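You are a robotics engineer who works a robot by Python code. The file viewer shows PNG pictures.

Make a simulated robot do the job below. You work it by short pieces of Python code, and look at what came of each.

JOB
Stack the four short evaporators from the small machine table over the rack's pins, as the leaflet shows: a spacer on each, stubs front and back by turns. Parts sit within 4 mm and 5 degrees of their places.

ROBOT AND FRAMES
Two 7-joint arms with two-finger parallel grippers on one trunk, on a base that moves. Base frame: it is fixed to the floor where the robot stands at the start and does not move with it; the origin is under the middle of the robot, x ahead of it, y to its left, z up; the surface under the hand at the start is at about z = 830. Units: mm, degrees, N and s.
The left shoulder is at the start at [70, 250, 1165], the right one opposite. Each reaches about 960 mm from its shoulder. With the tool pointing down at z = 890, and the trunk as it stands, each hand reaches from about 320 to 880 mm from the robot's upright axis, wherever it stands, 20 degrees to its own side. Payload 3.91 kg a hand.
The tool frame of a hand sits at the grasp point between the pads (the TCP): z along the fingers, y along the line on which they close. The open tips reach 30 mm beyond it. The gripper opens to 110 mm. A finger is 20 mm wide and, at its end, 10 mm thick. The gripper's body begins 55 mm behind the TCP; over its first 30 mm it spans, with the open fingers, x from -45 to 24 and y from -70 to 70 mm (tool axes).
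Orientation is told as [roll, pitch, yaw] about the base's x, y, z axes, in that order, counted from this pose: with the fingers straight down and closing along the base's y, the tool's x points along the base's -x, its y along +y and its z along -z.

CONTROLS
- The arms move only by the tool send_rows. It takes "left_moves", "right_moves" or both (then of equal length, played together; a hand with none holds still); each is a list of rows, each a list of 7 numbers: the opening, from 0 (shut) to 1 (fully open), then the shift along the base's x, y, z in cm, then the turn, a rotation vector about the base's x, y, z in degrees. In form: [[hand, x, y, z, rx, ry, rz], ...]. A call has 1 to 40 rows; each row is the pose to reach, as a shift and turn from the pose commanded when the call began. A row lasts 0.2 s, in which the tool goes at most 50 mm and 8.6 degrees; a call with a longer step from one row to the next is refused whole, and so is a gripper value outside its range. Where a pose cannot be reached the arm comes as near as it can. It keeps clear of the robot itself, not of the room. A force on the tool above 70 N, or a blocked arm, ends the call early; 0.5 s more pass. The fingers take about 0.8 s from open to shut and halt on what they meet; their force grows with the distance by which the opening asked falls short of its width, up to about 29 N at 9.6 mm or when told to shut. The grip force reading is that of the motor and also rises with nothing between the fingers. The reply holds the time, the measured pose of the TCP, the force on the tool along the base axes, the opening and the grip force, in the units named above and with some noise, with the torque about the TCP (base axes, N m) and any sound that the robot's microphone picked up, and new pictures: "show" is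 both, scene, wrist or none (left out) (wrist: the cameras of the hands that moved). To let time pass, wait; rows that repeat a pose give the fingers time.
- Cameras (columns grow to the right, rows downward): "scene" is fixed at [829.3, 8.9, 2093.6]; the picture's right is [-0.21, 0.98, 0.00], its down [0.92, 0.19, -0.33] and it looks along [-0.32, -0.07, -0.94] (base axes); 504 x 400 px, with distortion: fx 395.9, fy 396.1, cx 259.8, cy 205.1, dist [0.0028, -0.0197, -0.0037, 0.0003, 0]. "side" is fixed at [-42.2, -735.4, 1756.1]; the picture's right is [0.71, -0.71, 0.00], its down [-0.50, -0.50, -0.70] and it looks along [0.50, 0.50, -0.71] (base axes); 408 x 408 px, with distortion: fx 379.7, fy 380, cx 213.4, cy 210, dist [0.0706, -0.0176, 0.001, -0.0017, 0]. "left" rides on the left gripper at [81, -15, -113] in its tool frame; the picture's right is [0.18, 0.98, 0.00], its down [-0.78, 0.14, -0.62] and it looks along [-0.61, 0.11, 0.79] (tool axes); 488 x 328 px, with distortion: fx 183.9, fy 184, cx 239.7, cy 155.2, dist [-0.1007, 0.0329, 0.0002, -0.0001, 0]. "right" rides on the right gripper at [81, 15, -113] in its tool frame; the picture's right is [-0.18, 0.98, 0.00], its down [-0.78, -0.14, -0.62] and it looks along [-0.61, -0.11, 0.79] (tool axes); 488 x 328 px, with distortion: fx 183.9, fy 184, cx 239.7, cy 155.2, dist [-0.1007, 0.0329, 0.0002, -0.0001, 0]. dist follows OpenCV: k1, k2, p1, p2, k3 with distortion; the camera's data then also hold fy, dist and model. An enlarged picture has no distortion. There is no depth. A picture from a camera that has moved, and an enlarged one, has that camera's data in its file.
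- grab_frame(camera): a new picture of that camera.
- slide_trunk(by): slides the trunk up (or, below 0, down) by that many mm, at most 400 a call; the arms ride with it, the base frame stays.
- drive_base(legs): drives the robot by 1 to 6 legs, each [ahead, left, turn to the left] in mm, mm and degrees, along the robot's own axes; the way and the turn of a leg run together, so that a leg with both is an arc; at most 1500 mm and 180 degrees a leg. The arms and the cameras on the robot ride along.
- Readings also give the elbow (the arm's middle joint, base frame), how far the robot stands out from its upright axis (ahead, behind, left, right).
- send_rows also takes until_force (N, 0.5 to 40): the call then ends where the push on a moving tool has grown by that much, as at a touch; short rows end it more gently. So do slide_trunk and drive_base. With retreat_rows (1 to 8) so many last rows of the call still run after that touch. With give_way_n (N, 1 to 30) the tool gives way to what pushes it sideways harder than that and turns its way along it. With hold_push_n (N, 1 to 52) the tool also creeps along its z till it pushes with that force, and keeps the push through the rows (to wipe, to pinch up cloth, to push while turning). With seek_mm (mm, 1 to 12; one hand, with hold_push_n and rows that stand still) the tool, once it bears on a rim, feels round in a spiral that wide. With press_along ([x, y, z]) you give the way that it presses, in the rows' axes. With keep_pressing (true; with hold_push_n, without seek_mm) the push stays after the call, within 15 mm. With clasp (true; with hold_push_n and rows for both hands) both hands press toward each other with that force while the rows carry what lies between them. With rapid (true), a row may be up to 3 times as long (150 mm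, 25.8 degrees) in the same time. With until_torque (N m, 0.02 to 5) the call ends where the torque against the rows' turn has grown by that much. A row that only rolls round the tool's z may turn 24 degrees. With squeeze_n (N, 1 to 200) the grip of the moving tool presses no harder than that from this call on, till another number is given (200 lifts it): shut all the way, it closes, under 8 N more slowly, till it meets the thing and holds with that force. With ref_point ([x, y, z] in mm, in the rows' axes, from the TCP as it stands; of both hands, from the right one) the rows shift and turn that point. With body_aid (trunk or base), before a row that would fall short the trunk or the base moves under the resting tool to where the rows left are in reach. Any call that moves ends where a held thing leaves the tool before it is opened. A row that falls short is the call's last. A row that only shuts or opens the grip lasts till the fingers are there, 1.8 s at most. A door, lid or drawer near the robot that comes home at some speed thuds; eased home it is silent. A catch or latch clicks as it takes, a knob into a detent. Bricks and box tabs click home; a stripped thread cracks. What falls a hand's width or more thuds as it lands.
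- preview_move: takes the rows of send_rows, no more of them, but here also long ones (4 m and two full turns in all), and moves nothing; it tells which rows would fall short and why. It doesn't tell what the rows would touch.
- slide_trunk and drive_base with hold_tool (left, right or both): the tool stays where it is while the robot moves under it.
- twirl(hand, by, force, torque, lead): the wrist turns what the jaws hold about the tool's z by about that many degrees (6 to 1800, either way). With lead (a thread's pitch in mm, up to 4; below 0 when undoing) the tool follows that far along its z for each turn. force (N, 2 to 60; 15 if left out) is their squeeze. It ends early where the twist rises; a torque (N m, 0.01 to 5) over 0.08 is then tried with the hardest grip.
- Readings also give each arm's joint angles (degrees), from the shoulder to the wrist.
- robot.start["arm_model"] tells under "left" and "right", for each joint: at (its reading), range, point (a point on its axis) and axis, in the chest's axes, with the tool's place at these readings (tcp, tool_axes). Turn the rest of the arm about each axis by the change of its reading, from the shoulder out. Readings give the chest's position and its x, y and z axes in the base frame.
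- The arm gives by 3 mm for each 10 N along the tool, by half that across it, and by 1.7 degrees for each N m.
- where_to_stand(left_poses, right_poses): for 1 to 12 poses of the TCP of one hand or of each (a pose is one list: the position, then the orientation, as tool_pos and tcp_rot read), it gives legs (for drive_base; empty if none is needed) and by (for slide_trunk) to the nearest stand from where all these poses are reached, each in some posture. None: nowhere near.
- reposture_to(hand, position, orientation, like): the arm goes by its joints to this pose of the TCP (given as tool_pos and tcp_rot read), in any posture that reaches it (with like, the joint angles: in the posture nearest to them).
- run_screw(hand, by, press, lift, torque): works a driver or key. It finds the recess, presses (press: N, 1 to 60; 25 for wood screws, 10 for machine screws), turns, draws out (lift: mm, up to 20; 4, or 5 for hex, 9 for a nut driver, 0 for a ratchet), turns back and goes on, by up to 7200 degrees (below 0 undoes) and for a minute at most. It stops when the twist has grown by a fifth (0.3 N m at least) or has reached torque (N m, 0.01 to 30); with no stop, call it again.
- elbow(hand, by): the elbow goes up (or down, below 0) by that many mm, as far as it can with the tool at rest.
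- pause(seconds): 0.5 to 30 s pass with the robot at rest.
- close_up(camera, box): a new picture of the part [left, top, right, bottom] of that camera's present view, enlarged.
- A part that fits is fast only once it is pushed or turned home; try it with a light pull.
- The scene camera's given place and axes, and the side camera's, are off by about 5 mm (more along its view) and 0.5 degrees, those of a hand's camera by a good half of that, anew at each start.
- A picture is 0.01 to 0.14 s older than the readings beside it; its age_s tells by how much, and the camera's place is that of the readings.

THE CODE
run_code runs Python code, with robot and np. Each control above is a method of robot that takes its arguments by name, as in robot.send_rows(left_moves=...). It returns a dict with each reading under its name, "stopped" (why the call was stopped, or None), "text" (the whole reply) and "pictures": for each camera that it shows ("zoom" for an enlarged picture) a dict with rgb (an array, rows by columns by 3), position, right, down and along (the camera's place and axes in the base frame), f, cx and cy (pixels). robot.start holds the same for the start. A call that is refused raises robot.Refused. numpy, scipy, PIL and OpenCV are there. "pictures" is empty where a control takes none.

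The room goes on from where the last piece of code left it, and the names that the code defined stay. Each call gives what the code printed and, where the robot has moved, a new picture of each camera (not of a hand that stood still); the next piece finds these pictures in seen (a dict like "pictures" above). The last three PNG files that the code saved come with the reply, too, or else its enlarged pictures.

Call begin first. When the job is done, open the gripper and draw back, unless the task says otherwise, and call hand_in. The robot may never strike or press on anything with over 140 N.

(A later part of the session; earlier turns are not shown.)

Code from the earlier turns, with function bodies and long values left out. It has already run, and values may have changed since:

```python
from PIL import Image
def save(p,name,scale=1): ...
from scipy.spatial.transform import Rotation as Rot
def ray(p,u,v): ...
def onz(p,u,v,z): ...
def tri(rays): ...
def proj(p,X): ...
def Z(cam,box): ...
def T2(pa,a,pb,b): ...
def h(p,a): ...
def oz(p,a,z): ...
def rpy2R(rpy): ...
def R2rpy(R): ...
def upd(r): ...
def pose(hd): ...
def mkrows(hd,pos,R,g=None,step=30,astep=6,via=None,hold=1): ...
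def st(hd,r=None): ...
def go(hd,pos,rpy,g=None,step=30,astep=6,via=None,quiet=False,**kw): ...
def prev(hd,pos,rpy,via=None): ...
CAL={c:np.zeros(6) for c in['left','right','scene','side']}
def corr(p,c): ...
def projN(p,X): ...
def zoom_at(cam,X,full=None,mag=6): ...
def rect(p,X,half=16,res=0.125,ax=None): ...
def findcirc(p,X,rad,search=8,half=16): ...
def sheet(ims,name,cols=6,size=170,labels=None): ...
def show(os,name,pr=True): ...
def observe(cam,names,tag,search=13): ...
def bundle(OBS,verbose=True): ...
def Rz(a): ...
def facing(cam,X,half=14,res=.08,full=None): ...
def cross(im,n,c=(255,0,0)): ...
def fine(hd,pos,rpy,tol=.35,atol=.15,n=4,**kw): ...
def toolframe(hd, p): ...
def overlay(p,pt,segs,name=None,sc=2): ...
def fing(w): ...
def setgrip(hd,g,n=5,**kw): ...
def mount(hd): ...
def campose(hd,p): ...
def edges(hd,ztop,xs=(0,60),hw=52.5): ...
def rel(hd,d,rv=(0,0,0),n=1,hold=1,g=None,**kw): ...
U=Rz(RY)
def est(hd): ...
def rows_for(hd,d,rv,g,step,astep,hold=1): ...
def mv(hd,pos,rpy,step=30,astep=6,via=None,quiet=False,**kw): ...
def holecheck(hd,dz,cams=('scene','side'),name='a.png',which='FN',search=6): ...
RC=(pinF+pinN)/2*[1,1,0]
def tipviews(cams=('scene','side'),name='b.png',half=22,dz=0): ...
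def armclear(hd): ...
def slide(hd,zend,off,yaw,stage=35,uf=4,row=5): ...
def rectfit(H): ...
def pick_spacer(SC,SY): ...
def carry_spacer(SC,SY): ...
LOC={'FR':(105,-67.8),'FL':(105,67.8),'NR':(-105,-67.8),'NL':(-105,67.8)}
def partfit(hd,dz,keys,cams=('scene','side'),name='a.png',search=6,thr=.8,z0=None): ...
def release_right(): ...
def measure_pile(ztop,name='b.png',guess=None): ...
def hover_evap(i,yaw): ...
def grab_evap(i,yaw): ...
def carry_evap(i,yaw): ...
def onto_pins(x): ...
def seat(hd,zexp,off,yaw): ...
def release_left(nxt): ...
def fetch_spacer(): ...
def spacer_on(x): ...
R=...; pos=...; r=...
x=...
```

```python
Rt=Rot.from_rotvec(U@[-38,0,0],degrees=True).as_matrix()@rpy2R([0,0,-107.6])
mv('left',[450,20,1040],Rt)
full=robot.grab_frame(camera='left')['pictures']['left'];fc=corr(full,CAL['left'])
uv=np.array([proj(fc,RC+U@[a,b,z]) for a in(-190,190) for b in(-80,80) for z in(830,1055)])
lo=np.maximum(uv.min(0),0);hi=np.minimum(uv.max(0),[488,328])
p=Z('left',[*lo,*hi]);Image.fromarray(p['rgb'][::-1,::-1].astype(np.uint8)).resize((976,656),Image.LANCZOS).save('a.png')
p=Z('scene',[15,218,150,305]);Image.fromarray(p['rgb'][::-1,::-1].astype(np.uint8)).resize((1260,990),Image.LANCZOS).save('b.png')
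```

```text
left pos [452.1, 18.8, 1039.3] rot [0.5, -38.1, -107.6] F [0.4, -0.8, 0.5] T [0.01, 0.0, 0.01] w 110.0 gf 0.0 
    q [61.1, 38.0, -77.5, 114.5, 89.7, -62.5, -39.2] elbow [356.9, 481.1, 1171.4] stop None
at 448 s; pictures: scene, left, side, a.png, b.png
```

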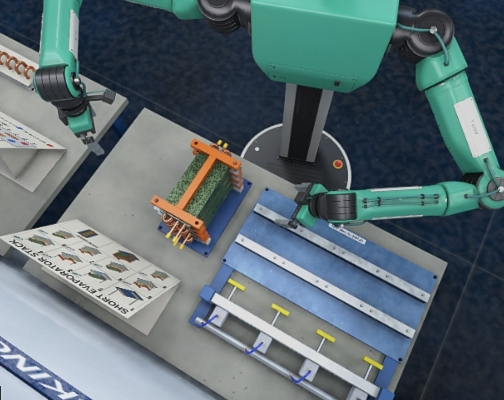

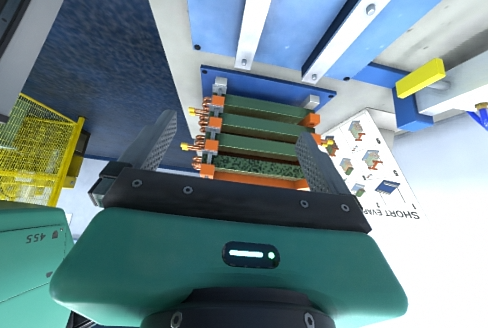

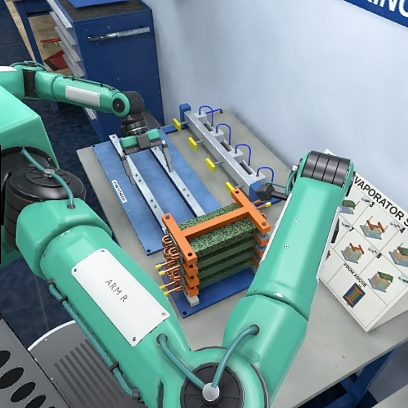

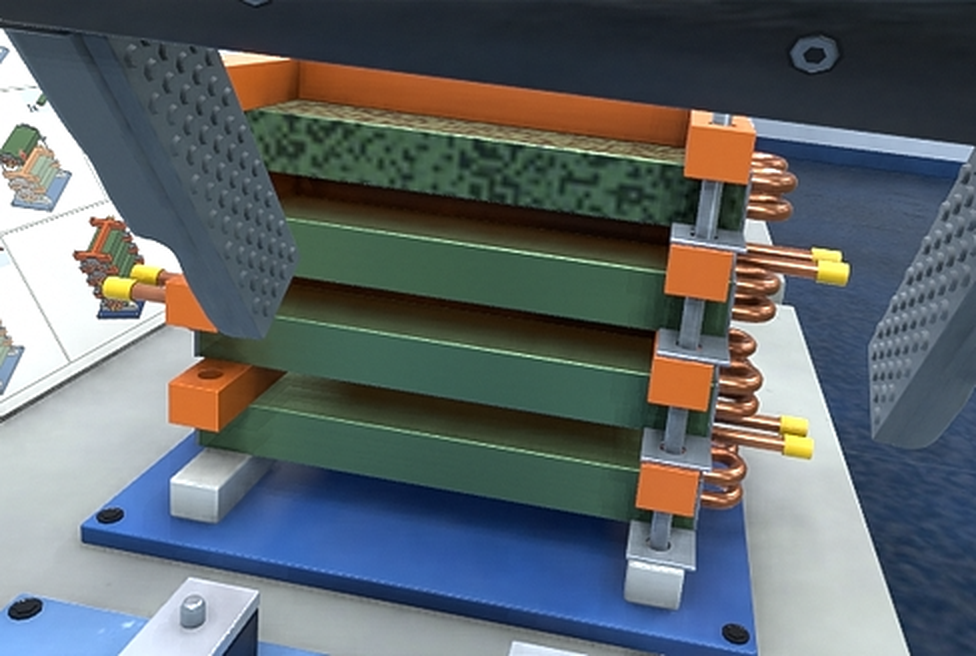

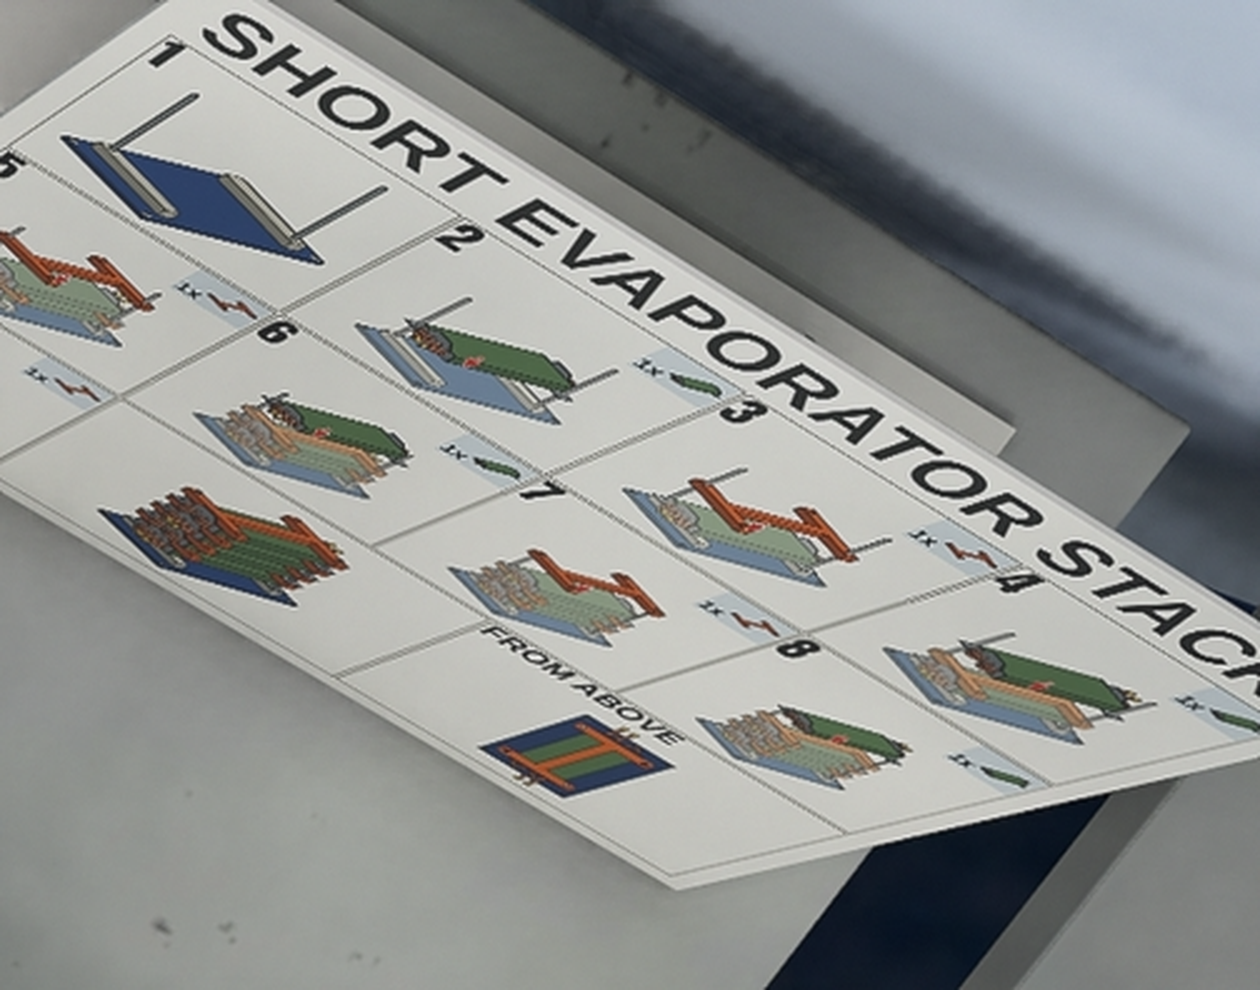

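```python
mv('left',[470,230,1200],[0,0,-40])
r=upd(robot.pause(seconds=2));st('left');st('right')
x=partfit('right',0,LOC,z0=1039,thr=.7,name='a.png')
```

```text
left pos [471.8, 232.1, 1202.6] rot [-0.3, -0.1, -39.7] F [0.1, -0.3, -0.2] T [0.02, 0.0, -0.02] w 110.0 gf 0.1 
    q [86.4, 54.5, -74.9, 123.0, 95.0, -101.1, 29.0] elbow [315.9, 563.5, 1319.3] stop None
left pos [471.7, 231.8, 1202.3] rot [-0.3, -0.1, -39.8] F [-0.5, -0.5, 0.3] T [0.01, 0.02, 0.01] w 110.0 gf 0.0 
    q [86.4, 54.4, -74.9, 123.0, 95.0, -101.0, 29.0] elbow [315.9, 563.5, 1319.3] stop None
right pos [401.6, -539.8, 1180.2] rot [-0.1, -0.1, -60.2] F [-0.3, -0.1, -0.2] T [0.06, 0.0, 0.0] w 110.2 gf 0.1 
    q [68.0, 96.8, -63.1, 116.7, -85.6, 93.4, -99.2] elbow [46.0, -650.7, 1345.7] stop None
FR scene off [-0.64  1.29  0.  ] r 5.65
FL scene off [-1.2   1.41  0.  ] r 5.56
NR scene off [0.06 1.18 0.  ] r 5.52
NL scene off [-0.39  0.92  0.  ] r 5.71
FR side off [0.01 1.42 0.  ] r 5.69
FL side off [-0.6   1.14  0.  ] r 5.55
NR side off [0.73 0.64 0.  ] r 5.60
NL side off [0.23 0.59 0.  ] r 5.68
fit dx,dy,dz,rx,ry,rz [-0.23  1.09 -0.01 -0.03 -0.04  0.17] rms 1.13 | tcp [  47.45 -268.03 1179.7 ] [ -0.06  -0.07 -60.06]
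at 453 s; pictures: scene, left, side, a.png
```

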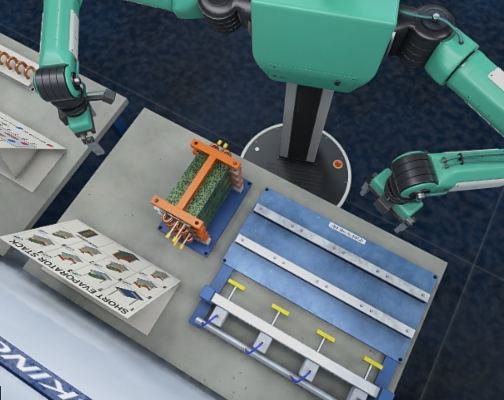

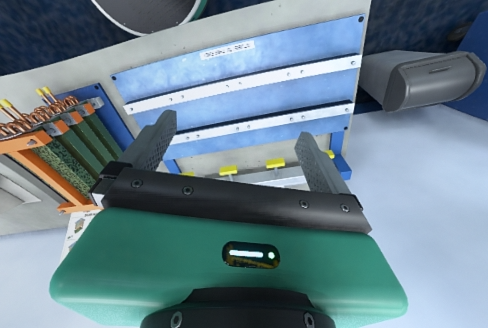

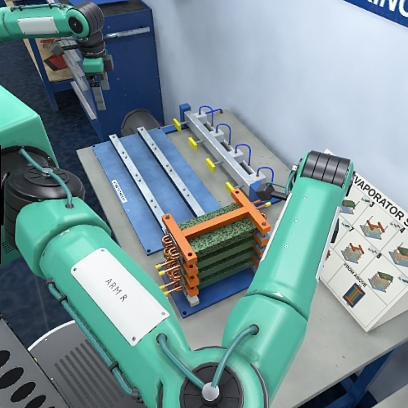

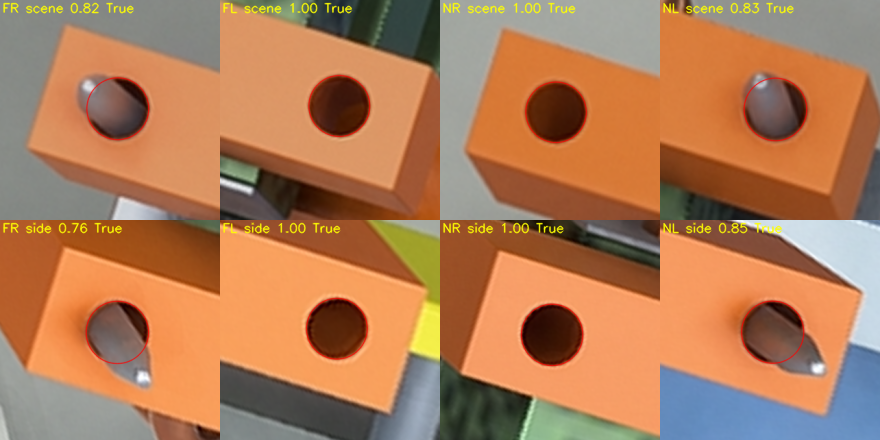

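Request:
hand_in()

```text
Handed in.
```

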